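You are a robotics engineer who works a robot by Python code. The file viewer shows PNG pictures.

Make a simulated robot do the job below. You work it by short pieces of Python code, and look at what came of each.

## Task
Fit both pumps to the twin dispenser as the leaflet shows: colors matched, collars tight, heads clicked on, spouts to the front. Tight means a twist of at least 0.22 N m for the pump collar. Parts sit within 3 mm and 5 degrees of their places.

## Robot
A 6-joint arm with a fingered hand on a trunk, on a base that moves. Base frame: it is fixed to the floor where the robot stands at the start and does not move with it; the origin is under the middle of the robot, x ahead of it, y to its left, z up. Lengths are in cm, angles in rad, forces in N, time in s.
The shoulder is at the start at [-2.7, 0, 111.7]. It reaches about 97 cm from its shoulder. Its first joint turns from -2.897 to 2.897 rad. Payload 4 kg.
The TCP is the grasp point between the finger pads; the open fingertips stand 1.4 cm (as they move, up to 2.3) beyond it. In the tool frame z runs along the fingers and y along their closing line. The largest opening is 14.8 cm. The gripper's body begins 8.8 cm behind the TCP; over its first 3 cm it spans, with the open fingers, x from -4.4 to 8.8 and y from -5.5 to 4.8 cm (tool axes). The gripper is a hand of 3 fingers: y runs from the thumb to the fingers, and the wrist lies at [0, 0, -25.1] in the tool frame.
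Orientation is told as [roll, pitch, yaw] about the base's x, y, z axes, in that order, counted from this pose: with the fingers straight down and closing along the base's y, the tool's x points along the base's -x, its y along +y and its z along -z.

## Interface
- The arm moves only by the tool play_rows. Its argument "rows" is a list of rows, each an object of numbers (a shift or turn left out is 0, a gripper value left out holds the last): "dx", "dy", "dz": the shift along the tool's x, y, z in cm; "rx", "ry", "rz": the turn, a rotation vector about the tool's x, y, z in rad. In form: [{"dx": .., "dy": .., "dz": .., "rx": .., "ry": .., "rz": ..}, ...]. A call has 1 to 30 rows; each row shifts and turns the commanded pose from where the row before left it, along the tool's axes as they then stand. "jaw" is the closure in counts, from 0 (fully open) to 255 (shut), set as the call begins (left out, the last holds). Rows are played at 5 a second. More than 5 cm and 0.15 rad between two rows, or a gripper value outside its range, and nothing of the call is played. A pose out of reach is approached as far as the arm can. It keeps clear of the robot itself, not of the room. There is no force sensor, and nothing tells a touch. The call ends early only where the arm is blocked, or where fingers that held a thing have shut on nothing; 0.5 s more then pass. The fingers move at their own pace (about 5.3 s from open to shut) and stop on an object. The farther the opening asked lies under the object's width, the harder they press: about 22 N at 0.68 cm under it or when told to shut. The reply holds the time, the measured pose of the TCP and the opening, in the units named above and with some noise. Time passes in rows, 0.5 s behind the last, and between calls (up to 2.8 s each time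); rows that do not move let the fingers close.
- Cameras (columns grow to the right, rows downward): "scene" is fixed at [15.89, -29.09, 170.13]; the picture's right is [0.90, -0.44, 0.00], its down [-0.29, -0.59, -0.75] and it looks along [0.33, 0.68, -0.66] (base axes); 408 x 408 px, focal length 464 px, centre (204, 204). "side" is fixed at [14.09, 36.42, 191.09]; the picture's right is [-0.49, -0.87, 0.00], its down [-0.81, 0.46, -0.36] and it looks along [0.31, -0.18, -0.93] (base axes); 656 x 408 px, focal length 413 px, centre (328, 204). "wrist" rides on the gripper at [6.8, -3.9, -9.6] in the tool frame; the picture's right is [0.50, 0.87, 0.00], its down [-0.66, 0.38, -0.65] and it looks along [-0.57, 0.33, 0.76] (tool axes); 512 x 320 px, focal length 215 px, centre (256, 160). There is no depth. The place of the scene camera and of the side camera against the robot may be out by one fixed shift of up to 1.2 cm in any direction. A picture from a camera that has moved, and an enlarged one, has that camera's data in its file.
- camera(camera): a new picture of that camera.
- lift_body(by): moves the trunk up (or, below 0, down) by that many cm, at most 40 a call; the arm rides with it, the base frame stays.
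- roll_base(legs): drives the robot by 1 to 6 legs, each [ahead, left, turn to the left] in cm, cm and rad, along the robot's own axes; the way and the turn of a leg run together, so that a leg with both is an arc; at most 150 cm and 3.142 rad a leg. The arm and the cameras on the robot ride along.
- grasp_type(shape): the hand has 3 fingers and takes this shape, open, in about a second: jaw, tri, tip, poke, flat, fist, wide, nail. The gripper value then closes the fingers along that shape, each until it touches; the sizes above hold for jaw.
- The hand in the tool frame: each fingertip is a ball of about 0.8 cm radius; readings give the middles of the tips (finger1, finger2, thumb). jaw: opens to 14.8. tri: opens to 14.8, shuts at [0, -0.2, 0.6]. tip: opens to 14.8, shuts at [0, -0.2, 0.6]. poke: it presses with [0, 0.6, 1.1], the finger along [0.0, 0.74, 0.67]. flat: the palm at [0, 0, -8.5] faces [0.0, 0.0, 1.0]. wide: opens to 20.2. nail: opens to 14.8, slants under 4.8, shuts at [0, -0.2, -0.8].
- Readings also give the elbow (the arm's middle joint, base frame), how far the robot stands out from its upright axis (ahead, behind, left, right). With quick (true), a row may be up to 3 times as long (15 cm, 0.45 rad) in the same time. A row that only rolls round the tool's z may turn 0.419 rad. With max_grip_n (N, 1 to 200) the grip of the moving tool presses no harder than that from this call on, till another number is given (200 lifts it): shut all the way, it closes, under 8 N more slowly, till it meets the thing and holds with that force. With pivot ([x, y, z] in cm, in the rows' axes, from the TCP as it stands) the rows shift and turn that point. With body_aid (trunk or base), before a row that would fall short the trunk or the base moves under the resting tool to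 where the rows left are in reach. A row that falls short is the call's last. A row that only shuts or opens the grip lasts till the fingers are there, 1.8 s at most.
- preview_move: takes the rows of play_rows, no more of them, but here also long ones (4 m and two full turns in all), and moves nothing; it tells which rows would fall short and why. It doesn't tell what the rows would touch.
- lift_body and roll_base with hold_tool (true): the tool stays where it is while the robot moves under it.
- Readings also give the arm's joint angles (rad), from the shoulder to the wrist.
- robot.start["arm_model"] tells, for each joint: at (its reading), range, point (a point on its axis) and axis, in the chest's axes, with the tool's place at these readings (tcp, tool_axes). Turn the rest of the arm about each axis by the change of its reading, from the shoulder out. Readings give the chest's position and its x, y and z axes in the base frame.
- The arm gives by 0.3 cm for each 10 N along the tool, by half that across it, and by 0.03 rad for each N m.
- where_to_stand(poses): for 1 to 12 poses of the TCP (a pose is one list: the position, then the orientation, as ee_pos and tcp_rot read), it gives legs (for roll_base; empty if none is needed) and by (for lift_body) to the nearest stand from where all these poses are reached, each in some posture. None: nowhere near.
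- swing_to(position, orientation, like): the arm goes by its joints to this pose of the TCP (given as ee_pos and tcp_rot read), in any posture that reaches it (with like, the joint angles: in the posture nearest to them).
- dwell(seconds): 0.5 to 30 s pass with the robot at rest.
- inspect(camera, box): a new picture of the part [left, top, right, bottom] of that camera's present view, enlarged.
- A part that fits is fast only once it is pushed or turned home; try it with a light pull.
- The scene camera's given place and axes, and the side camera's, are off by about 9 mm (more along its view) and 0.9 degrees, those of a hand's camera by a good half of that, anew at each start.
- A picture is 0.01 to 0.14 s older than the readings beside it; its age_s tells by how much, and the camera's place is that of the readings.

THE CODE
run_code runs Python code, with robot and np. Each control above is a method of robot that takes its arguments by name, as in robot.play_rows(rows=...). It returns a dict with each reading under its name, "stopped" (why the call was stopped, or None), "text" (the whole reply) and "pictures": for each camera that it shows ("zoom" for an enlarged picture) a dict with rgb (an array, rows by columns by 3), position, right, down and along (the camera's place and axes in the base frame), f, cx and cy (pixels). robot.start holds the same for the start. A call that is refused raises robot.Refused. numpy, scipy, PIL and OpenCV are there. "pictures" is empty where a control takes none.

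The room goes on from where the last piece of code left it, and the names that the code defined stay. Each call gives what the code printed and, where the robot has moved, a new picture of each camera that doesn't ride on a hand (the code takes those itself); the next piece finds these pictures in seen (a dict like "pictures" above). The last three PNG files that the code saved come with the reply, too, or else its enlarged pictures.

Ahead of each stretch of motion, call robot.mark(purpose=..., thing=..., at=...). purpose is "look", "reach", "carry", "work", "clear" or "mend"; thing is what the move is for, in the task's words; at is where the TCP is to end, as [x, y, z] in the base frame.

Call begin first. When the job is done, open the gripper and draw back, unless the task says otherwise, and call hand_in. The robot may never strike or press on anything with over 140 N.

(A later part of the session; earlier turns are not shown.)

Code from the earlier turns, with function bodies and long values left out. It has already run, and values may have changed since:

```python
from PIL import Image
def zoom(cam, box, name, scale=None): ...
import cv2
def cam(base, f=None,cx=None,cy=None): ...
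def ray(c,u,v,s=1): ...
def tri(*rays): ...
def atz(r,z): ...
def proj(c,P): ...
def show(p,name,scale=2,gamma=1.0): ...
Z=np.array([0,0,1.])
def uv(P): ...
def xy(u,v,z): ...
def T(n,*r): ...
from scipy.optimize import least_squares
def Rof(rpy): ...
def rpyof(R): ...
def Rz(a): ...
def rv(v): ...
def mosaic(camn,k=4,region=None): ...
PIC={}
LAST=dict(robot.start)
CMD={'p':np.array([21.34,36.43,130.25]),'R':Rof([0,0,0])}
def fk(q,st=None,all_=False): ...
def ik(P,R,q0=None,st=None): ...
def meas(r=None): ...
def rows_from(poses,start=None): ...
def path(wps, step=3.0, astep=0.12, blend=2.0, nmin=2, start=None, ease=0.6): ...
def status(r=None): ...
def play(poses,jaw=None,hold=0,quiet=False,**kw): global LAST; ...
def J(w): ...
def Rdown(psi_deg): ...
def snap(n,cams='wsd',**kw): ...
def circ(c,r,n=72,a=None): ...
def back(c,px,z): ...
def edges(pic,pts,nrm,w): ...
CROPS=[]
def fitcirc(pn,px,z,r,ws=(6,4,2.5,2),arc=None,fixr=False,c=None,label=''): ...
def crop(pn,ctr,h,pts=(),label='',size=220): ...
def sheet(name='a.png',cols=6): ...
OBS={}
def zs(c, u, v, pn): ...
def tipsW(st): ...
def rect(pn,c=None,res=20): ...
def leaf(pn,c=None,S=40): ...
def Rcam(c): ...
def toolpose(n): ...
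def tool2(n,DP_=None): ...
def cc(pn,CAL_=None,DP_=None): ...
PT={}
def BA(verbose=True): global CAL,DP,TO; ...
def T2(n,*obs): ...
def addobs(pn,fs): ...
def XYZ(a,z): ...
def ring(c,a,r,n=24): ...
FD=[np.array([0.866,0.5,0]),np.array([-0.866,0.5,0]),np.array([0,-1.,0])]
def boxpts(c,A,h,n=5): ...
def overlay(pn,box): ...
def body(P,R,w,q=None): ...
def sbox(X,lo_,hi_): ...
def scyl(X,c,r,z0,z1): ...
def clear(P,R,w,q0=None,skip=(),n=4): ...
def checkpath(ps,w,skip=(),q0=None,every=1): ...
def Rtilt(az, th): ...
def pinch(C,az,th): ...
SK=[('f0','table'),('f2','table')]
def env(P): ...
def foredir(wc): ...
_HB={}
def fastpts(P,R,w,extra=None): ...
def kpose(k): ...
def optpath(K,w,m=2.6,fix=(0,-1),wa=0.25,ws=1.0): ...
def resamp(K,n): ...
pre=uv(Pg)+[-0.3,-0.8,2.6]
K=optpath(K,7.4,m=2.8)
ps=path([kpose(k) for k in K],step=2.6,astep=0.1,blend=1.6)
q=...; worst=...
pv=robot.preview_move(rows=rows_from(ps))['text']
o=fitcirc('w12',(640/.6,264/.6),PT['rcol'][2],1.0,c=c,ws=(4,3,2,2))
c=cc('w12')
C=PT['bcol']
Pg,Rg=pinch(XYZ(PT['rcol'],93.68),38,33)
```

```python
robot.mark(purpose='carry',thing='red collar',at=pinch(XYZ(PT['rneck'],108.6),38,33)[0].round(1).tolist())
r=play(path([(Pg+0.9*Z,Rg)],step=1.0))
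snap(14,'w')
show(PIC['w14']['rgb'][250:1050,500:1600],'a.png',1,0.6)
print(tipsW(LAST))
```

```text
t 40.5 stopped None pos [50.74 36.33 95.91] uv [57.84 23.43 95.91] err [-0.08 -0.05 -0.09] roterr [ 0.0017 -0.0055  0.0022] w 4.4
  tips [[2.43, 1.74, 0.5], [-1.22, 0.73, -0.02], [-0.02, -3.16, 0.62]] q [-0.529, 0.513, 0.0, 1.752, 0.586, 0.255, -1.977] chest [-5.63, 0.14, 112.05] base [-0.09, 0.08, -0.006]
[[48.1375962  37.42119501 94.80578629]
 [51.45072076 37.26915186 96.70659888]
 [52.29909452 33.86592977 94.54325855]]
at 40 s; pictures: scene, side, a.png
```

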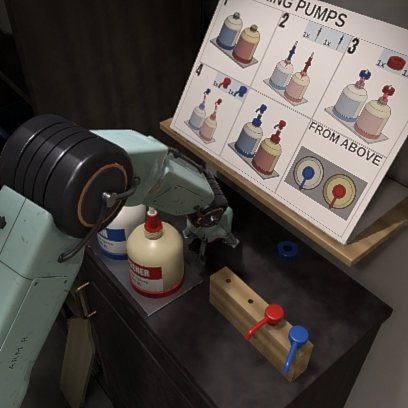

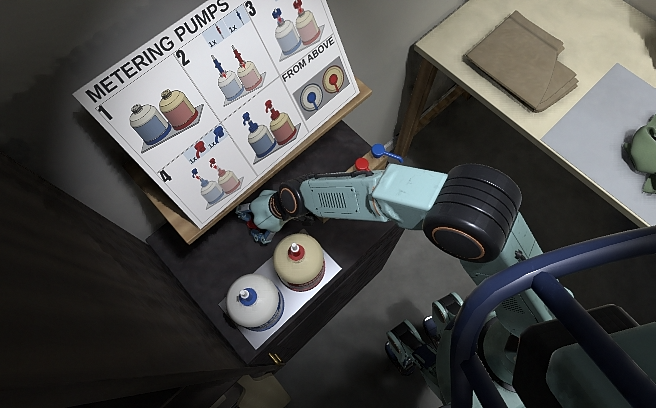

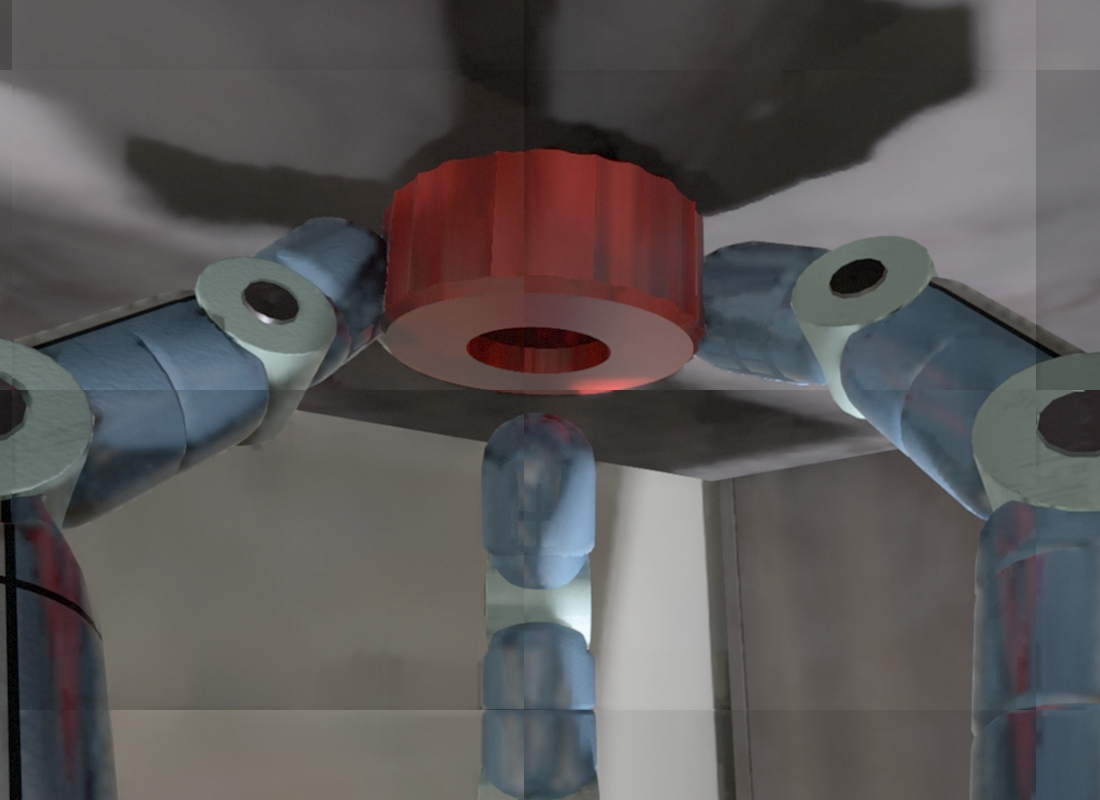

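```python
def fitbody(pn,C0,ax0,circles,ws=(8,5,3,2),label='',h=190,size=500):
    # circles: (radius, offset along axis, arc in degrees from the side facing the camera)
    pic=PIC[pn]; c=cc(pn); x=np.r_[C0,0,0]; ax0=np.array(ax0,float)
    def pts(x,da=0):
        a=rv([x[3],x[4],0])@ax0; d=c['position']-x[:3]; e=d-a*(d@a); e/=np.linalg.norm(e); f=np.cross(a,e); L=[]
        for r_,o,arc in circles:
            t=np.radians(np.linspace(arc[0],arc[1],int((arc[1]-arc[0])/5)))+da; L.append(x[:3]+a*o+r_*(np.outer(np.cos(t),e)+np.outer(np.sin(t),f)))
        return proj(c,np.vstack(L))
    for w in ws:
        q=pts(x); tg=pts(x,1e-3)-q; tg/=np.linalg.norm(tg,axis=1)[:,None]; n=np.c_[tg[:,1],-tg[:,0]]
        E,g=edges(pic,q,n,w); wt=np.clip(g/np.median(g),0,1)
        s=least_squares(lambda y:wt*((pts(y)-E)*n).sum(1),x,loss='cauchy',f_scale=max(0.6,w/4),x_scale=[1,1,1,.3,.3]); x=s.x
    q=pts(x); crop(pn,q.mean(0),h,q[::2],label,size=size)
    return x[:3],rv([x[3],x[4],0])@ax0,float(np.median(np.abs(s.fun)))
COL=[(1.0,0,(-180,180)),(2.14,0,(-60,60)),(2.14,0,(120,240)),(2.26,-1.8,(-70,70))]
for n,C0 in [('12',PT['rcol']),('13',None),('14',None)]:
    if C0 is None: C0=atz(ray(cc('w'+n),1038,605 if n=='13' else 600),94.35 if n=='13' else 95.2); o,d=ray(cc('w'+n),1038,605 if n=='13' else 600); C0=o+d*12.05
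    C,a,e=fitbody('w'+n,C0,Z,COL); p_,R_=tool2(n); print(n,C.round(2),a.round(3),e,'tool',(R_.T@(C-p_)).round(2),(R_.T@a).round(3))
sheet()
```

```text
12 [50.08 35.43 94.4 ] [0.002 0.004 1.   ] 0.41450962581295686 tool [ 2.1  -0.74  2.25] [-0.477  0.272 -0.836]
13 [50.36 35.68 94.66] [ 0.032 -0.05   0.998] 0.21692658981243088 tool [ 0.72 -0.47 -0.12] [-0.489  0.213 -0.846]
14 [50.37 35.64 95.49] [ 0.026 -0.025  0.999] 0.20443893118288198 tool [ 0.76 -0.48 -0.04] [-0.491  0.239 -0.838]
at 40 s; pictures: a.png
```

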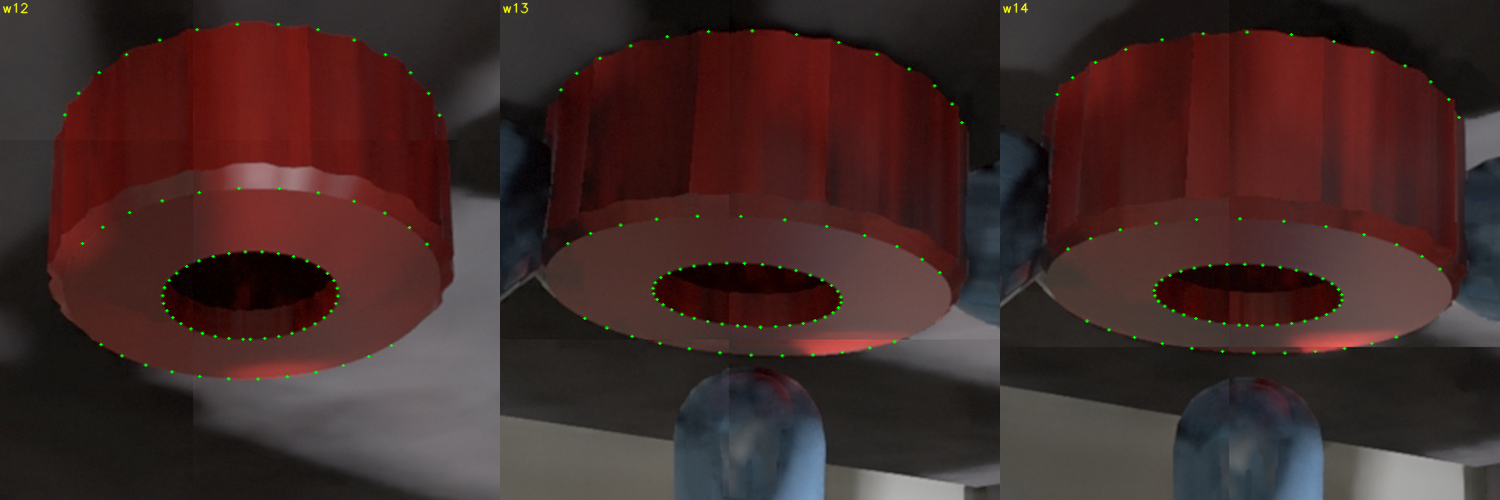

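```python
CT=R_.T@(C-p_); AT=R_.T@a
def held(key,w,CT,AT):
    b=body(np.zeros(3),np.eye(3),w); a=np.vstack([ring(CT,AT,2.3,16),ring(CT-1.8*AT,AT,2.3,16),ring(CT-1.8*AT,AT,1.0,6)]); _HB[key]=np.vstack(list(b.values())+[np.c_[a,np.zeros(len(a))]])
held('rc',4.6,CT,AT)
def fastcheck(ps,w,skip=('table',)):
    out=[]
    for i,(P,R) in enumerate(ps):
        X,rr=fastpts(P,R,w); out.append(min((round(float((d-rr).min()),1),e,i) for e,d in env(X).items() if e not in skip))
    return out
Re=Rtilt(38,33); Pe=XYZ(PT['rneck'],116.9)-Re@CT
K=resamp([[*(uv(CMD['p'])+[-0.2,-0.7,1.8]),38,33],[54,15,104,33,36],[48,13.5,110,35,35],[44,17,117,38,33],[*uv(Pe),38,33]],12)
K=optpath(K,'rc',m=2.8,wa=0.4); print(K.round(1))
ps=path([kpose(k) for k in K]+[(Pe-1.0*Z,Re)],step=2.0,astep=0.08,blend=1.2); o=fastcheck(ps,'rc'); print(o)
pv=robot.preview_move(rows=rows_from(ps))['text']; print(pv[:60])
```

```text
[[ 57.7  22.8  97.8  38.   33. ]
 [ 57.3  20.2 100.1  32.3  34.5]
 [ 56.7  17.6 101.7  29.4  36.6]
 [ 55.4  15.5 103.2  28.3  38.5]
 [ 53.3  14.3 105.2  28.4  39.6]
 [ 50.8  13.9 107.4  29.2  40.1]
 [ 48.6  14.2 110.2  30.4  39.8]
 [ 46.9  15.  113.1  31.8  39. ]
 [ 45.6  16.4 115.8  33.3  37.7]
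 [ 44.4  18.1 117.7  34.9  36.2]
 [ 43.3  20.5 118.3  36.4  34.6]
 [ 42.2  23.  117.4  38.   33. ]]
[(2.1, 'rbottle', 0), (2.0, 'rack', 1), (2.2, 'rack', 2), (2.4, 'rbottle', 3), (2.5, 'rbottle', 4), (2.5, 'rbottle', 5), (2.5, 'rbottle', 6), (2.6, 'rbottle', 7), (2.8, 'rbottle', 8), (2.6, 'shelf', 9), (2.3, 'shelf', 10), (2.8, 'shelf', 11), (3.4, 'shelf', 12), (3.9, 'rpump', 13), (3.2, 'rpump', 14), (2.8, 'rpump', 15), (2.5, 'rpump', 16), (2.3, 'rpump', 17), (1.9, 'rpump', 18), (1.2, 'rpump', 19), (0.6, 'rpump', 20)]
every row is in reach
fingertips at the last pose, as now be
at 40 s; pictures: scene, side
```

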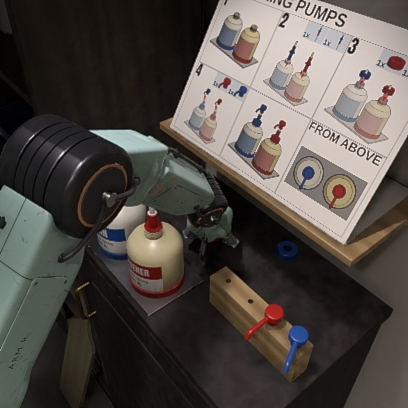

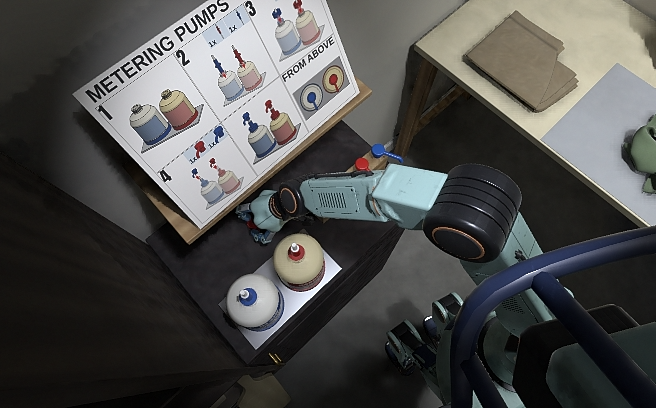

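```python
def level(R,AT): a=R@AT; return rv(np.cross(a,Z)/max(1e-9,np.linalg.norm(np.cross(a,Z)))*np.arccos(np.clip(a@Z,-1,1)))@R
Re=level(Rtilt(38,33),AT); Pe=XYZ(PT['rneck'],116.1)-Re@CT
ps=path([kpose(k) for k in K]+[(Pe,Re)],step=2.0,astep=0.08,blend=1.2)
q=LAST['joint angles']; Q=[]
for P,R in ps: q,_=ik(P,R,q); Q.append(q)
Q=np.array(Q); print(Q[:,5].min(),np.abs(np.diff(Q,axis=0)).max(0))
assert Q[:,5].min()>0.15
r=play(ps)
snap(15)
def held_fit(n,CT,AT,circles=COL,**kw):
    p_,R_=tool2(n); C,a,e=fitbody('w'+n,p_+R_@CT,R_@AT,circles,**kw); print(n,C.round(2),a.round(3),round(e,2),'tool',(R_.T@(C-p_)).round(2),(R_.T@a).round(3)); return R_.T@(C-p_),R_.T@a
CT2,AT2=held_fit('15',CT,AT); CROPS.clear()
def marks(pn,box,pts,name,scale=1,gamma=0.65):
    im=(255*(PIC[pn]['rgb'][box[1]:box[3],box[0]:box[2]]/255.)**gamma).astype(np.uint8); im=cv2.resize(im,None,fx=scale,fy=scale,interpolation=cv2.INTER_CUBIC)
    for q in (proj(cc(pn),np.vstack(pts)) if len(pts) else []): cv2.circle(im,(int(((q[0]-box[0])*scale-.5)*8),int(((q[1]-box[1])*scale-.5)*8)),10,(0,255,0),-1,cv2.LINE_AA,3)
    Image.fromarray(im).save(name)
def pumppts(N): return [circ(XYZ(N,107.8),1.76,24),circ(XYZ(N,110.85),0.9,16),circ(XYZ(N,113.45),0.48,10)]
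marks('w15',(600,50,1500,900),pumppts(PT['rneck']),'a.png')
marks('s15',(400,600,850,1000),pumppts(PT['rneck']),'b.png',1.6)
marks('d15',(1000,820,1400,1150),pumppts(PT['rneck']),'c.png',2)
```

```text
0.2038745048674966 [0.05186566 0.05270353 0.         0.04900889 0.12821596 0.05253032 0.13072306]
t 45.2 stopped None pos [ 35.52  32.19 116.43] uv [ 42.07  22.97 116.43] err [-0.14 -0.13 -0.13] roterr [ 0.0022 -0.0045  0.0004] w 4.48
  tips [[2.46, 1.64, 0.53], [-1.61, 0.87, 0.2], [-0.02, -3.22, 0.61]] q [-0.719, -0.112, 0.0, 2.025, -0.017, 0.548, -1.26] chest [-5.61, 0.15, 112.05] base [-0.09, 0.08, -0.006]
15 [ 35.07  31.53 115.96] [0.004 0.006 1.   ] 0.19 tool [ 0.82 -0.56 -0.03] [-0.499  0.242 -0.832]
at 45 s; pictures: scene, side, a.png, b.png, c.png
```

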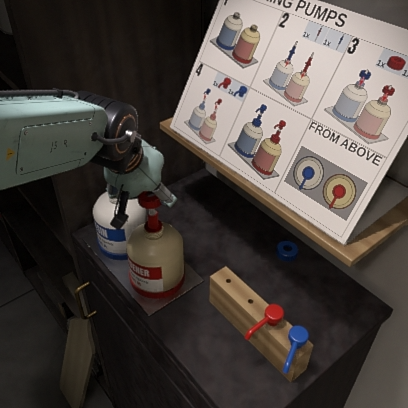

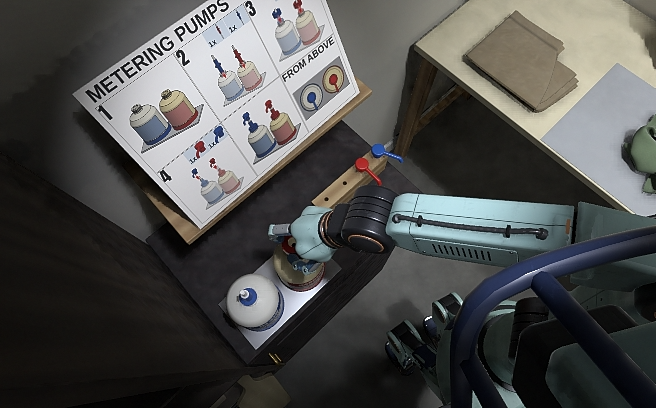

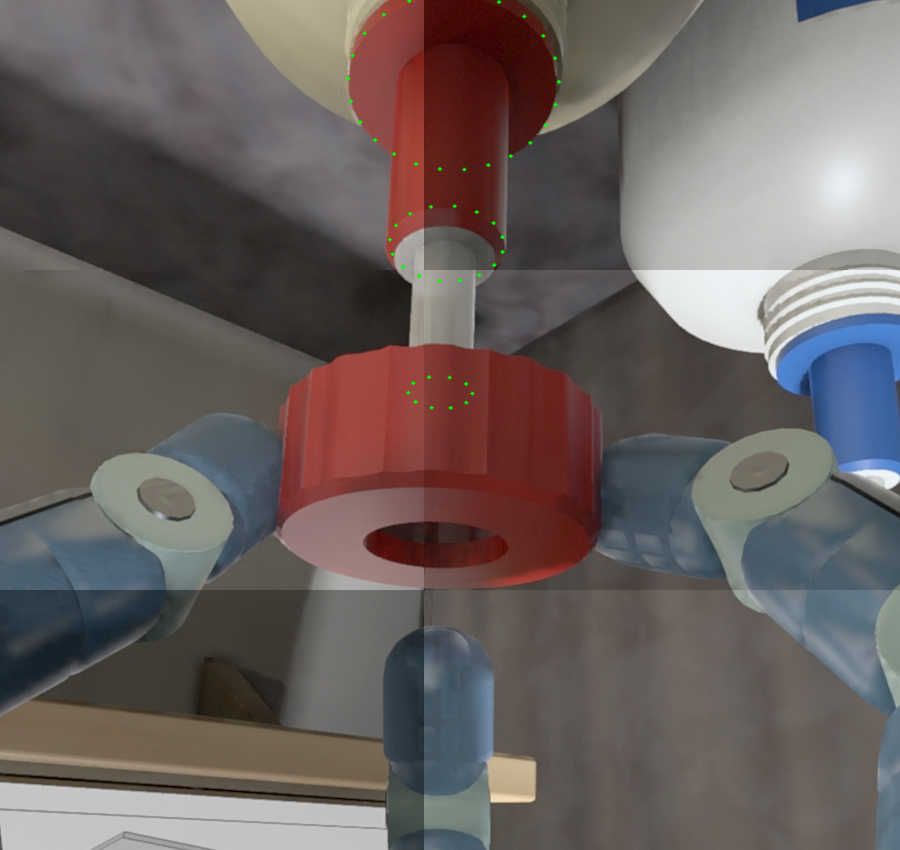

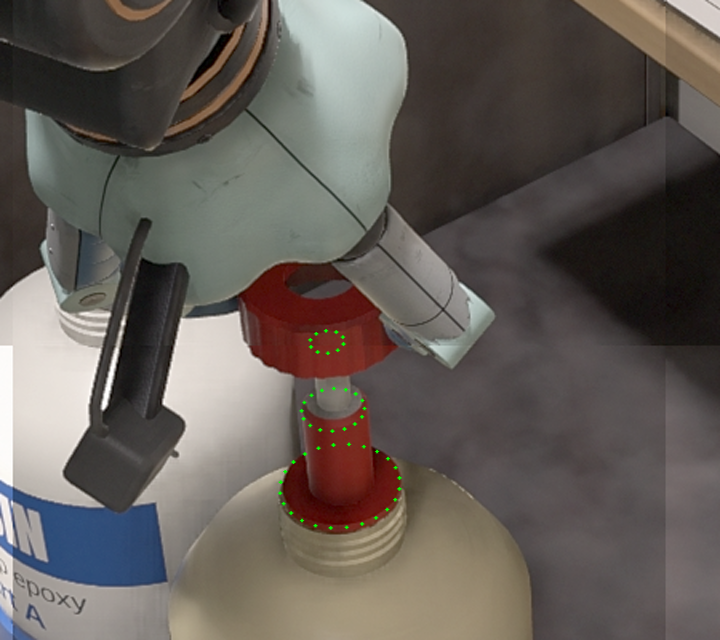

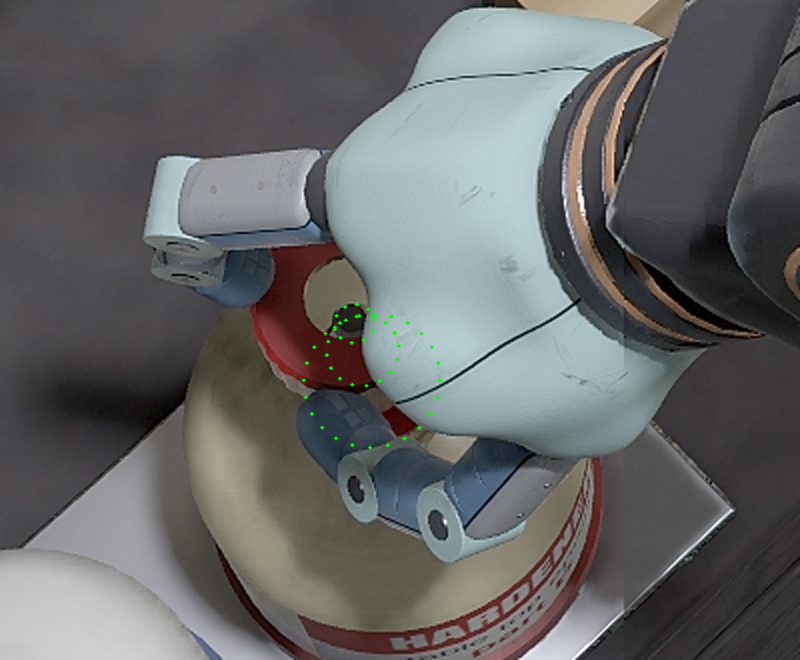

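```python
CT,AT=CT2,AT2
c=cc('d15'); o=fitcirc('d15',(1000+348/2,820+298/2),115.96,1.0,arc=(-170,-60),fixr=True,c=c,ws=(3,2,2)); print(back(c,o[0],115.96),o[3]); 
Re=level(Re,AT); Pe=XYZ(PT['rneck'],112.0)-Re@CT+np.array([0.04,0.04,0])
r=play(path([(XYZ(Pe,CMD['p'][2]-0.8),Re),(Pe,Re)],step=1.3,blend=0.4))
snap(16)
CT2,AT2=held_fit('16',CT,AT); CROPS.clear()
p_,R_=tool2('16'); pts=pumppts(PT['rneck'])+[circ(p_+R_@CT2,1.0,24)]
marks('w16',(700,200,1400,950),pts,'a.png')
marks('d16',(1100,900,1280,1070),pts,'c.png',4)
```

```text
[[ 35.20393982  31.67874749 115.96      ]] 0.15265426740246396
t 46.7 stopped None pos [ 35.69  32.55 112.49] uv [ 42.32  23.28 112.49] err [-0.01  0.12 -0.03] roterr [0.0026 0.0003 0.0008] w 4.57
  tips [[2.7, 1.68, 0.62], [-2.0, 1.21, 0.38], [0.01, -3.34, 0.62]] q [-0.709, -0.066, 0.0, 2.1, 0.003, 0.419, -1.286] chest [-5.63, 0.14, 112.05] base [-0.09, 0.08, -0.006]
16 [ 35.25  31.79 111.94] [-0.014  0.029  0.999] 0.23 tool [ 0.89 -0.57  0.04] [-0.496  0.275 -0.824]
at 47 s; pictures: scene, side, a.png, c.png
```

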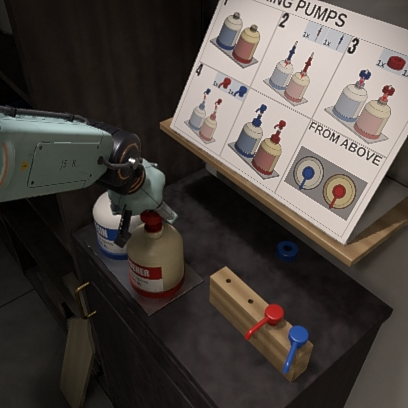

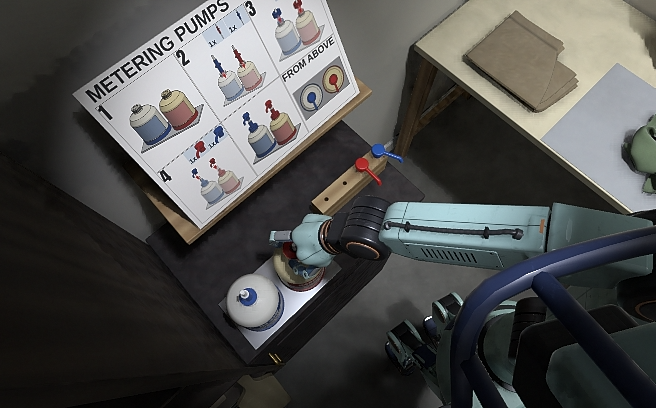

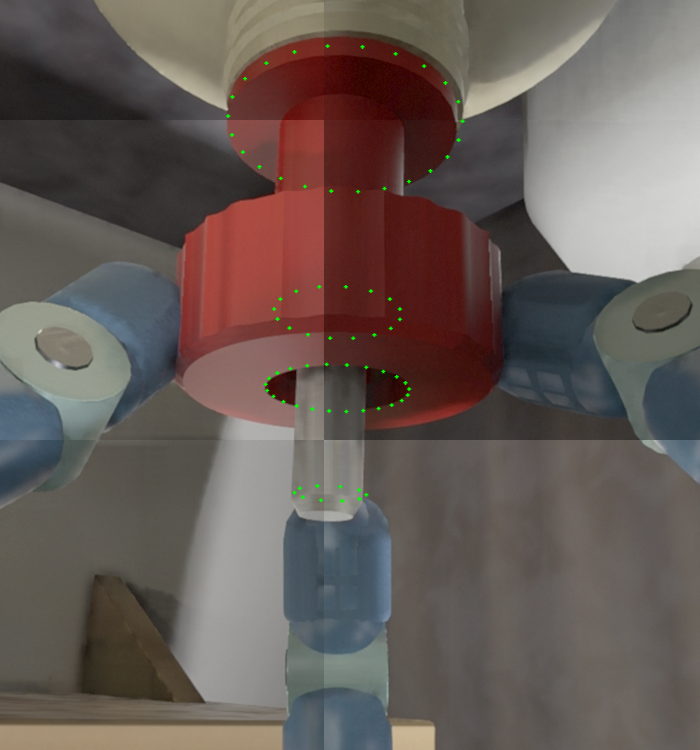

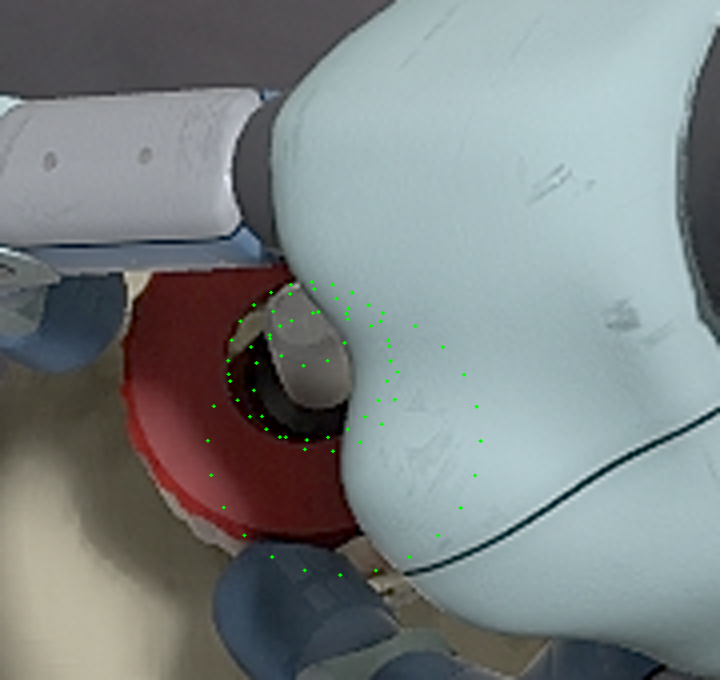

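```python
CT,AT=CT2,AT2
Re=level(Re,AT); Pe=XYZ(PT['rneck'],108.7)-Re@CT+np.array([0.02,-0.07,0])
r=play(path([(XYZ(Pe,CMD['p'][2]-0.4),Re),(Pe,Re)],step=0.7,blend=0.2))
snap(17,'ws')
CT2,AT2=held_fit('17',CT,AT); CROPS.clear()
p_,R_=tool2('17'); pts=[circ(p_+R_@CT2,1.0,24)]
marks('w17',(700,200,1400,1050),pts,'a.png')
marks('s17',(450,750,800,1050),[],'b.png',2)
```

```text
t 48.2 stopped None pos [ 35.76  32.26 109.68] uv [ 42.32  22.98 109.68] err [ 0.04 -0.05  0.35] roterr [-0.0026 -0.0013  0.0033] w 4.61
  tips [[2.58, 1.7, 0.5], [-1.73, 1.0, 0.25], [0.0, -3.22, 0.61]] q [-0.681, -0.031, 0.0, 2.159, 0.134, 0.318, -1.417] chest [-5.64, 0.1, 112.05] base [-0.09, 0.08, -0.006]
17 [ 35.33  31.59 109.08] [-0.001 -0.003  1.   ] 0.28 tool [ 0.8  -0.53 -0.02] [-0.495  0.27  -0.826]
at 48 s; pictures: scene, side, a.png, b.png
```

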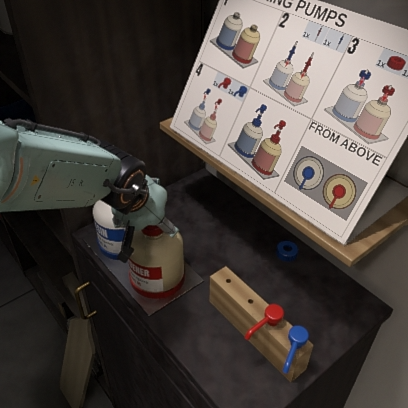

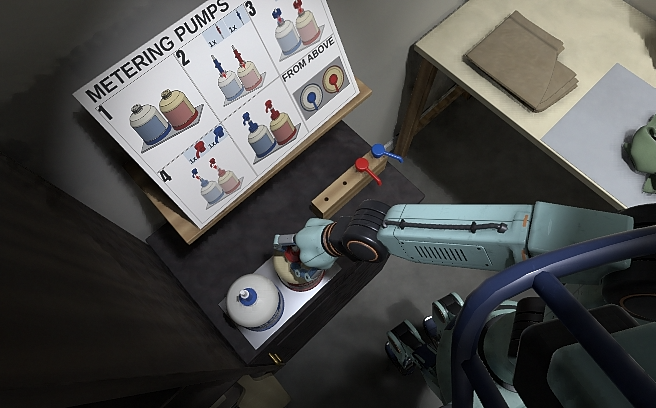

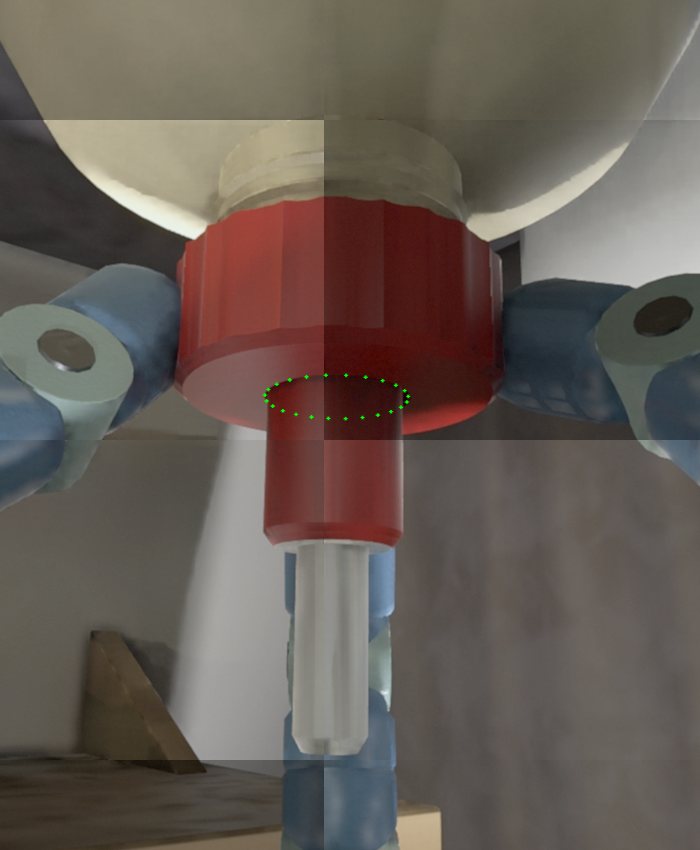

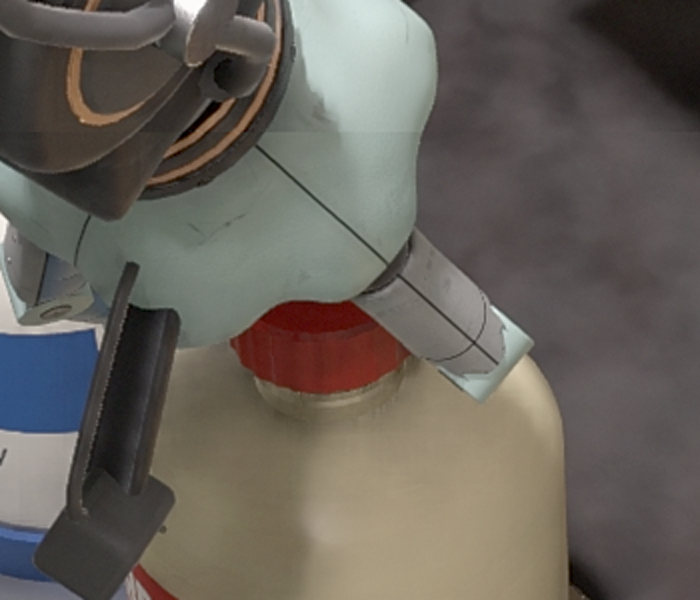

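```python
N=PT['rneck'].copy()
Pc=XYZ(N,108.8)
ps=path([(XYZ(N+0.3*(CMD['p']-N),109.5),Rtilt(70,14)),(XYZ(N,109.0),Rtilt(112,0)),(Pc,Rtilt(130,0))],step=2,astep=0.14,blend=3)
q=checkpath(ps,7.0,every=2)
pv=robot.preview_move(rows=rows_from(ps))['text']; print(pv[:60]); assert 'every row' in pv
robot.mark(purpose='reach',thing='red collar',at=Pc.round(1).tolist())
r=play([(CMD['p']+0.25*Z,CMD['R'])],jaw=J(7.0),hold=1)
r=play(ps)
snap(18,'ws')
COLV=[(1.0,0,(-100,100)),(2.14,0,(-150,150)),(2.26,-1.8,(-60,60))]
C,a,e=fitbody('w18',XYZ(N,109.08),Z,COLV); print(C,a,e,tool2('18')[0]); sheet('a.png')
marks('s18',(450,650,850,1050),[],'b.png',2)
```

```text
0 [ 42.2  23.  109.4] [-0.66 -0.02  2.13  0.19  0.37 -1.52] [(1.0, 'f0', 'rpump'), (1.2, 'f0', 'rbottle')]
2 [ 42.1  22.9 109.4] [-0.64  0.04  2.    0.19  0.61 -1.74] [(1.0, 'f0', 'rpump'), (1.4, 'f0', 'rbottle')]
4 [ 41.9  22.7 109.5] [-0.65  0.12  1.86  0.14  0.84 -1.9 ] [(1.2, 'f0', 'rpump'), (1.6, 'f2', 'rpump')]
6 [ 41.8  22.6 109.4] [-0.67  0.17  1.76  0.06  0.99 -2.08] [(1.4, 'f0', 'rpump'), (1.7, 'f2', 'rpump')]
8 [ 41.7  22.6 109.2] [-0.7   0.21  1.7  -0.02  1.07 -2.27] [(1.6, 'f0', 'rpump'), (1.7, 'f2', 'rpump')]
10 [ 41.7  22.6 109. ] [-0.73  0.24  1.67 -0.09  1.12 -2.47] [(1.7, 'f0', 'rpump'), (1.7, 'f1', 'rpump')]
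12 [ 41.6  22.6 108.8] [-0.74  0.25  1.67 -0.11  1.13 -2.71] [(1.6, 'f1', 'rpump'), (1.6, 'f2', 'rpump')]
13 [ 41.6  22.6 108.8] [-0.74  0.25  1.67 -0.11  1.13 -2.77] [(1.6, 'f1', 'rpump'), (1.6, 'f2', 'rpump')]
every row is in reach
fingertips at the last pose, as now be
t 49.1 stopped None pos [ 35.64  32.52 109.8 ] uv [ 42.27  23.26 109.8 ] err [-0.08  0.21  0.22] roterr [-0.0026 -0.0013  0.0013] w 6.82
  tips [[3.52, 2.16, 0.67], [-2.99, 1.76, 0.35], [0.0, -4.39, 0.65]] q [-0.682, -0.031, 0.0, 2.155, 0.133, 0.323, -1.414] chest [-5.63, 0.15, 112.05] base [-0.09, 0.08, -0.006]
t 52.3 stopped None pos [ 35.15  31.68 108.85] uv [ 41.59  22.56 108.85] err [-0.06  0.    0.05] roterr [ 0.0012 -0.0027  0.0042] w 7.1
  tips [[3.8, 2.21, 0.57], [-3.73, 2.14, 0.57], [0.01, -4.27, 0.51]] q [-0.745, 0.246, 0.0, 1.667, -0.106, 1.124, -2.77] chest [-5.63, 0.15, 112.05] base [-0.09, 0.08, -0.006]
[ 35.25693204  31.68636155 109.08552516] [-0.0068648   0.00186242  0.9999747 ] 0.386329165649704 [ 35.09328517  31.63829555 108.81542   ]
at 52 s; pictures: scene, side, a.png, b.png
```

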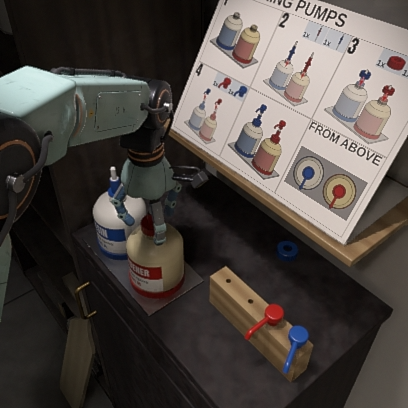

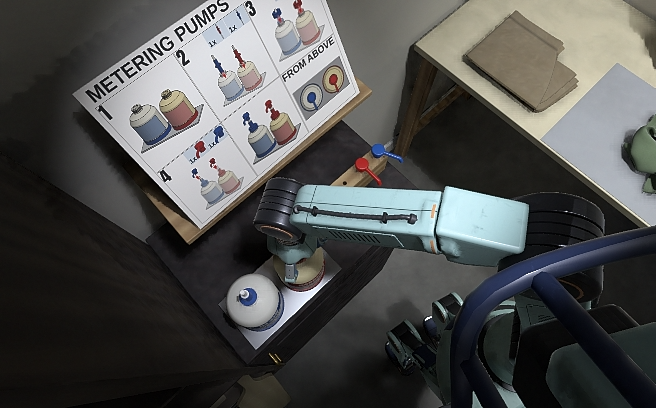

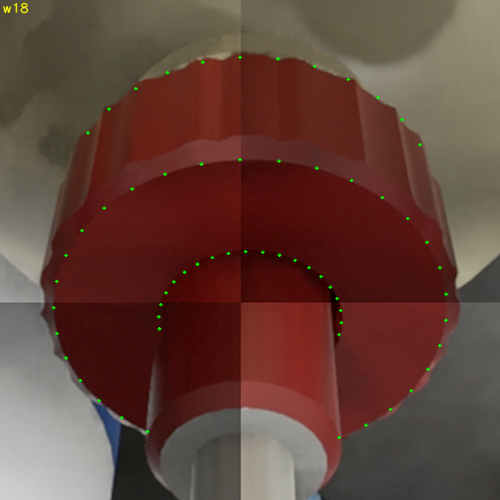

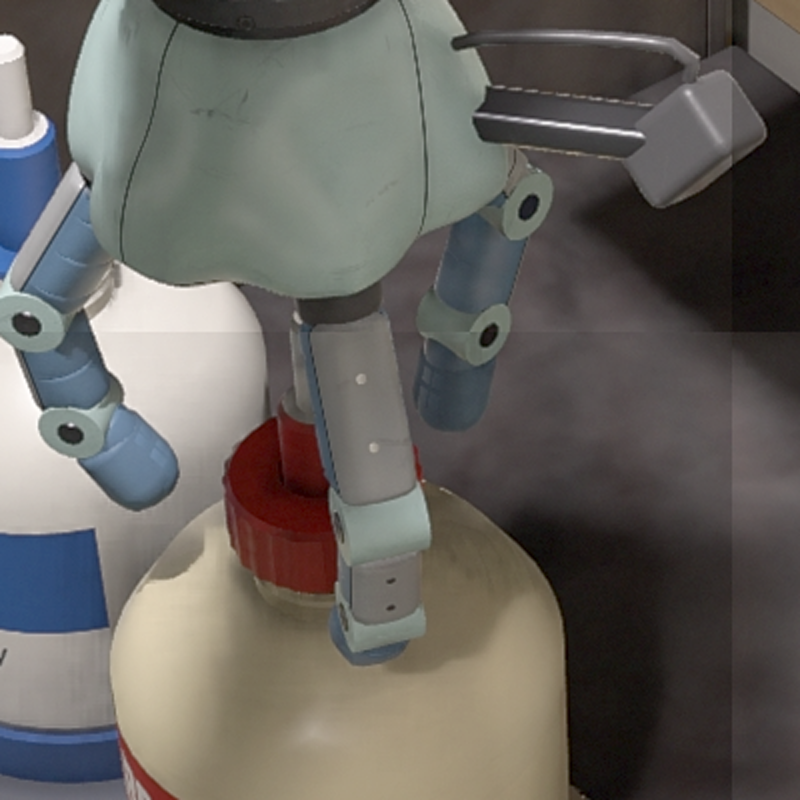

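```python
def turn(N,az0,az1,z0,z1,da=8.4):
    n=int(np.ceil(abs(az1-az0)/da)); return [(XYZ(N,z0+(z1-z0)*(i+1)/n),Rtilt(az0+(az1-az0)*(i+1)/n,0)) for i in range(n)]
def colfit(n,N,z):
    C,a,e=fitbody('w%s'%n,XYZ(N,z),Z,COLV,ws=(10,6,3,2),size=420,h=210); p_,R_=tool2(str(n)); print(n,'collar',C.round(2),a.round(3),round(e,2),'tcp',p_.round(2),'tool',(R_.T@(C-p_)).round(2)); return C
def tipinfo(st=None):
    t=np.array((st or LAST)['fingertips']); print('r',[round(t[i]@FD[i],2) for i in range(3)],'side',[round(t[i]@np.cross(Z,FD[i]),2) for i in range(3)],'z',t[:,2])
Nr=N+np.array([0.04,0.0,0])
ps=turn(Nr,130,-30,108.62,108.42); print(sorted(fastcheck(turn(Nr,130,-195,108.6,107.6),4.6))[:3])
robot.mark(purpose='work',thing='red collar',at=XYZ(N,107.9).round(1).tolist())
r=play([],jaw=255,hold=2,max_grip_n=12); tipinfo()
snap(19,'w'); colfit(19,N,109.08)
r=play(ps); tipinfo()
snap(20,'ws'); colfit(20,N,108.9); sheet('a.png')
marks('s20',(450,650,850,1050),[],'b.png',2)
```

```text
[(0.3, 'rpump', 0), (0.3, 'rpump', 1), (0.3, 'rpump', 2)]
t 54.5 stopped None pos [ 35.17  31.66 108.82] uv [ 41.61  22.54 108.82] err [-0.04 -0.02  0.02] roterr [ 0.0026 -0.001   0.0022] w 4.27
  tips [[2.23, 1.44, 0.52], [-2.43, 1.41, 0.44], [0.05, -2.93, 0.48]] q [-0.745, 0.246, 0.0, 1.669, -0.106, 1.122, -2.766] chest [-5.62, 0.14, 112.05] base [-0.09, 0.08, -0.006]
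r [np.float64(2.65), np.float64(2.81), np.float64(2.93)] side [np.float64(0.13), np.float64(-0.01), np.float64(0.05)] z [0.52 0.44 0.48]
19 collar [ 35.27  31.69 109.14] [-0.004  0.003  1.   ] 0.33 tcp [ 35.12  31.63 108.83] tool [-0.   -0.17 -0.3 ]
t 58.9 stopped None pos [ 35.29  31.78 108.63] uv [ 41.75  22.63 108.63] err [0.04 0.1  0.21] roterr [ 0.0028 -0.0001 -0.0003] w 4.31
  tips [[2.3, 1.54, 0.53], [-2.31, 1.47, 0.52], [-0.03, -2.72, 0.5]] q [-0.744, 0.251, 0.0, 1.669, -0.103, 1.117, 0.024] chest [-5.61, 0.16, 112.05] base [-0.09, 0.08, -0.006]
r [np.float64(2.76), np.float64(2.74), np.float64(2.72)] side [np.float64(0.18), np.float64(-0.12), np.float64(-0.03)] z [0.53 0.52 0.5 ]
20 collar [ 35.21  31.77 109.  ] [-0.001 -0.     1.   ] 0.38 tcp [ 35.27  31.77 108.64] tool [ 0.04 -0.05 -0.36]
at 59 s; pictures: scene, side, a.png, b.png
```

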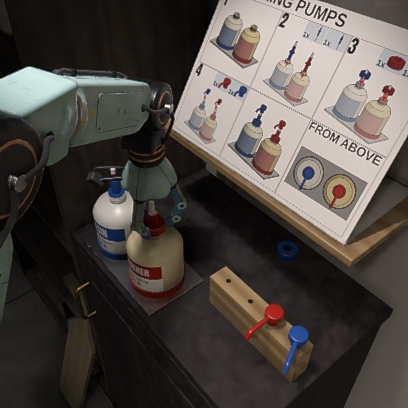

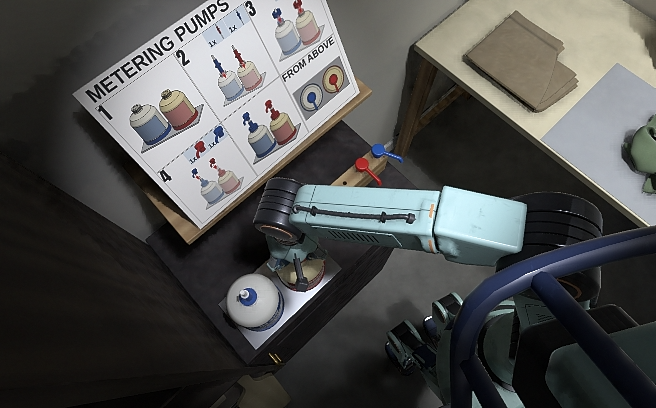

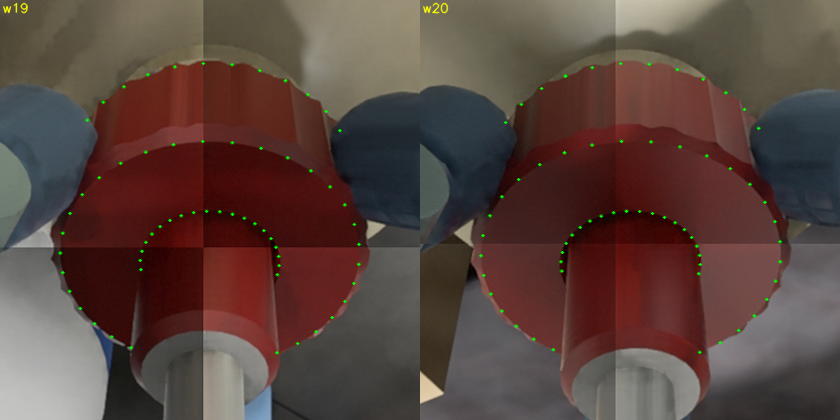

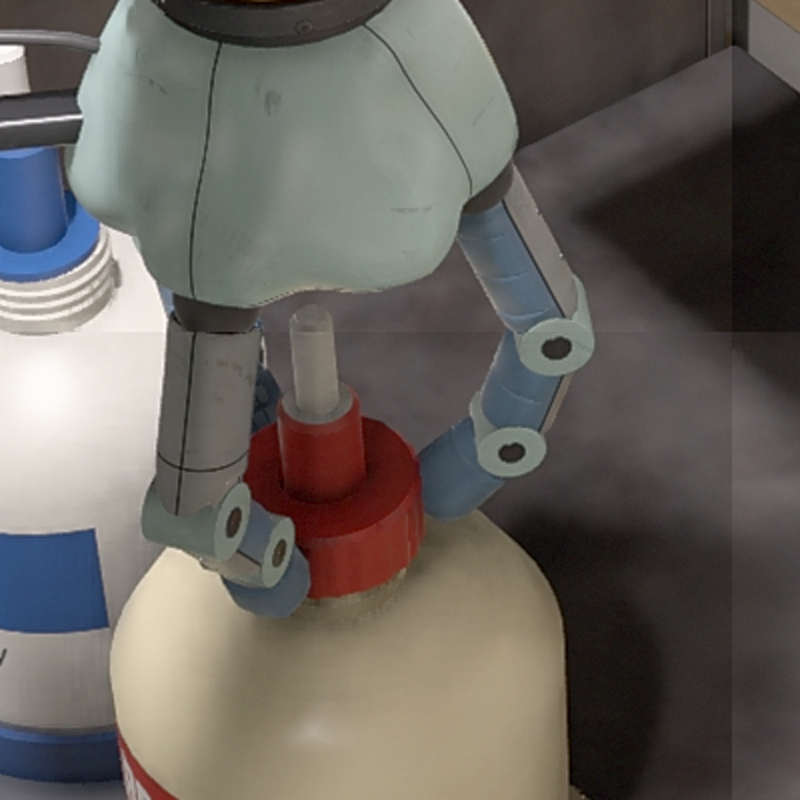

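```python
def tipinfo(st=None):
    t=np.array((st or LAST)['fingertips']); print('  r',np.array([t[i]@FD[i] for i in range(3)]).round(2),'side',np.array([t[i]@np.cross(Z,FD[i]) for i in range(3)]).round(2),'z',t[:,2])
r=play(turn(Nr,-30,-195,108.42,108.32)); tipinfo()
snap(21,'ws'); colfit(21,N,108.85); sheet('a.png')
marks('s21',(450,650,850,1050),[],'b.png',2)
```

```text
t 63.2 stopped None pos [ 35.18  31.7  108.26] uv [ 41.63  22.58 108.26] err [-0.07  0.02 -0.06] roterr [ 0.0029 -0.0029 -0.0047] w 4.32
  tips [[2.3, 1.45, 0.54], [-2.24, 1.42, 0.49], [-0.03, -2.72, 0.5]] q [-0.744, 0.251, 0.0, 1.674, -0.106, 1.11, 2.909] chest [-5.63, 0.14, 112.05] base [-0.09, 0.08, -0.006]
  r [2.72 2.65 2.72] side [ 0.11 -0.11 -0.03] z [0.54 0.49 0.5 ]
21 collar [ 35.32  31.76 108.7 ] [-0.005 -0.     1.   ] 0.4 tcp [ 35.24  31.68 108.34] tool [ 0.03 -0.11 -0.37]
at 63 s; pictures: scene, side, a.png, b.png
```

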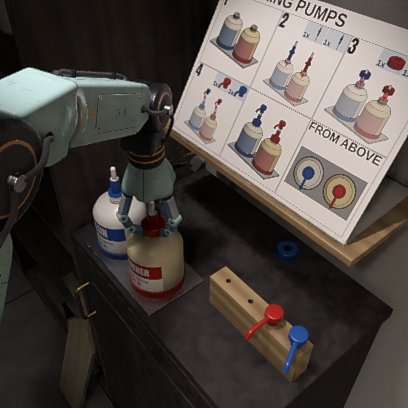

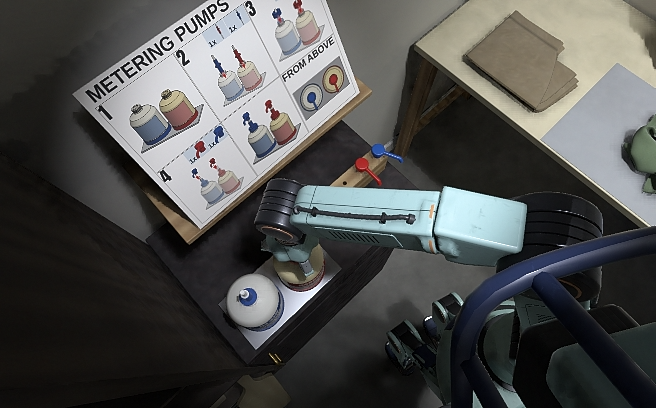

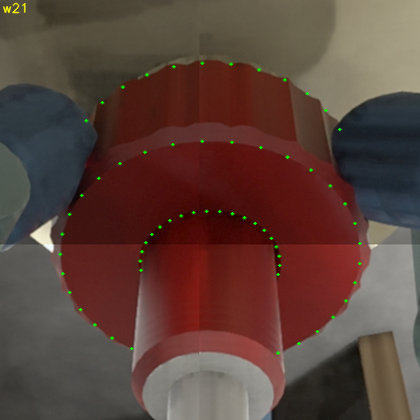

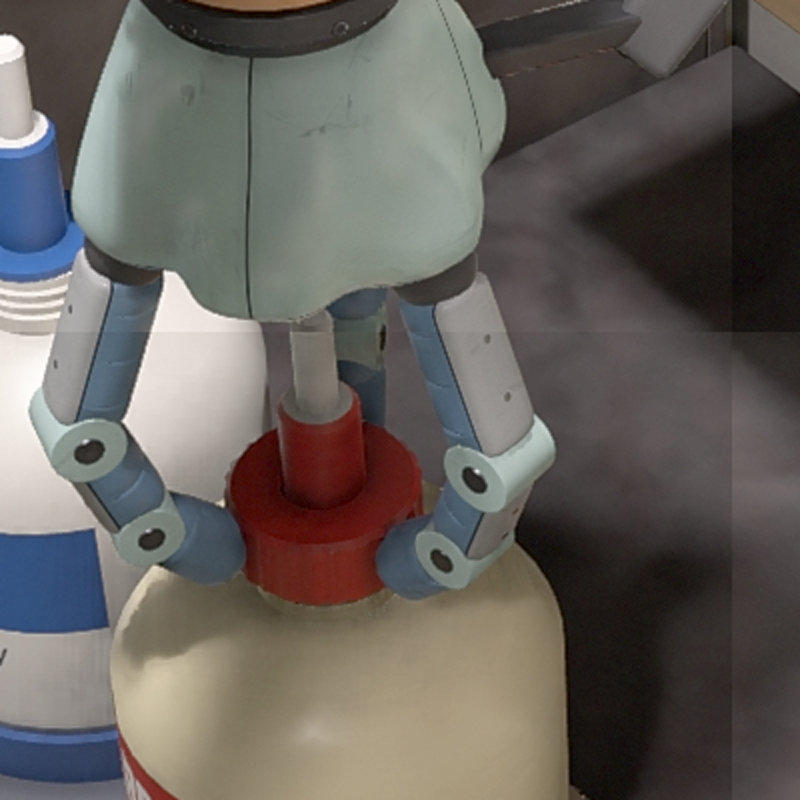

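```python
def rewind(Nr,az0,az1,w=6.0):
    z=CMD['p'][2]
    play([],jaw=J(w),hold=1,quiet=True)
    return play(turn(Nr,az0,az1,z,z,da=23.5))
r=rewind(Nr,-195,132)
r=play([],jaw=255,hold=1,max_grip_n=12); tipinfo()
snap(22,'w'); colfit(22,N,108.7)
r=play(turn(Nr,132,-30,108.25,108.0)); tipinfo()
snap(23,'ws'); colfit(23,N,108.45); sheet('a.png')
marks('s23',(450,650,850,1050),[],'b.png',2)
```

```text
t 67.8 stopped None pos [ 35.23  31.82 108.27] uv [ 41.7   22.68 108.27] err [-0.02  0.14 -0.05] roterr [-0.0018 -0.0031  0.0023] w 6.01
  tips [[3.11, 1.92, 0.49], [-3.27, 1.88, 0.58], [0.01, -3.68, 0.61]] q [-0.745, 0.253, 0.0, 1.676, -0.108, 1.112, -2.8] chest [-5.63, 0.14, 112.05] base [-0.09, 0.08, -0.006]
t 69.2 stopped None pos [ 35.3   31.76 108.23] uv [ 41.76  22.61 108.23] err [ 0.05  0.08 -0.09] roterr [0.0009 0.0004 0.0013] w 3.95
  tips [[2.27, 1.42, 0.47], [-2.36, 1.37, 0.65], [0.06, -2.81, 0.61]] q [-0.744, 0.253, 0.0, 1.676, -0.108, 1.108, -2.803] chest [-5.59, 0.17, 112.05] base [-0.09, 0.08, -0.006]
  r [2.68 2.73 2.81] side [ 0.09 -0.01  0.06] z [0.47 0.65 0.61]
22 collar [ 35.34  31.75 108.72] [-0.002  0.004  1.   ] 0.31 tcp [ 35.27  31.74 108.22] tool [ 0.02 -0.07 -0.49]
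t 73.6 stopped None pos [ 35.25  31.61 108.09] uv [ 41.67  22.47 108.09] err [-0.   -0.07  0.09] roterr [-0.0007  0.0007 -0.0043] w 3.94
  tips [[2.41, 1.36, 0.52], [-2.33, 1.36, 0.64], [0.01, -2.59, 0.58]] q [-0.742, 0.257, 0.0, 1.676, -0.106, 1.107, 0.03] chest [-5.64, 0.18, 112.05] base [-0.09, 0.08, -0.006]
  r [2.77 2.7  2.59] side [-0.03 -0.01  0.01] z [0.52 0.64 0.58]
23 collar [ 35.1   31.68 108.54] [ 0.007 -0.006  1.   ] 0.44 tcp [ 35.2   31.63 108.  ] tool [ 0.1  -0.04 -0.54]
at 74 s; pictures: scene, side, a.png, b.png
```

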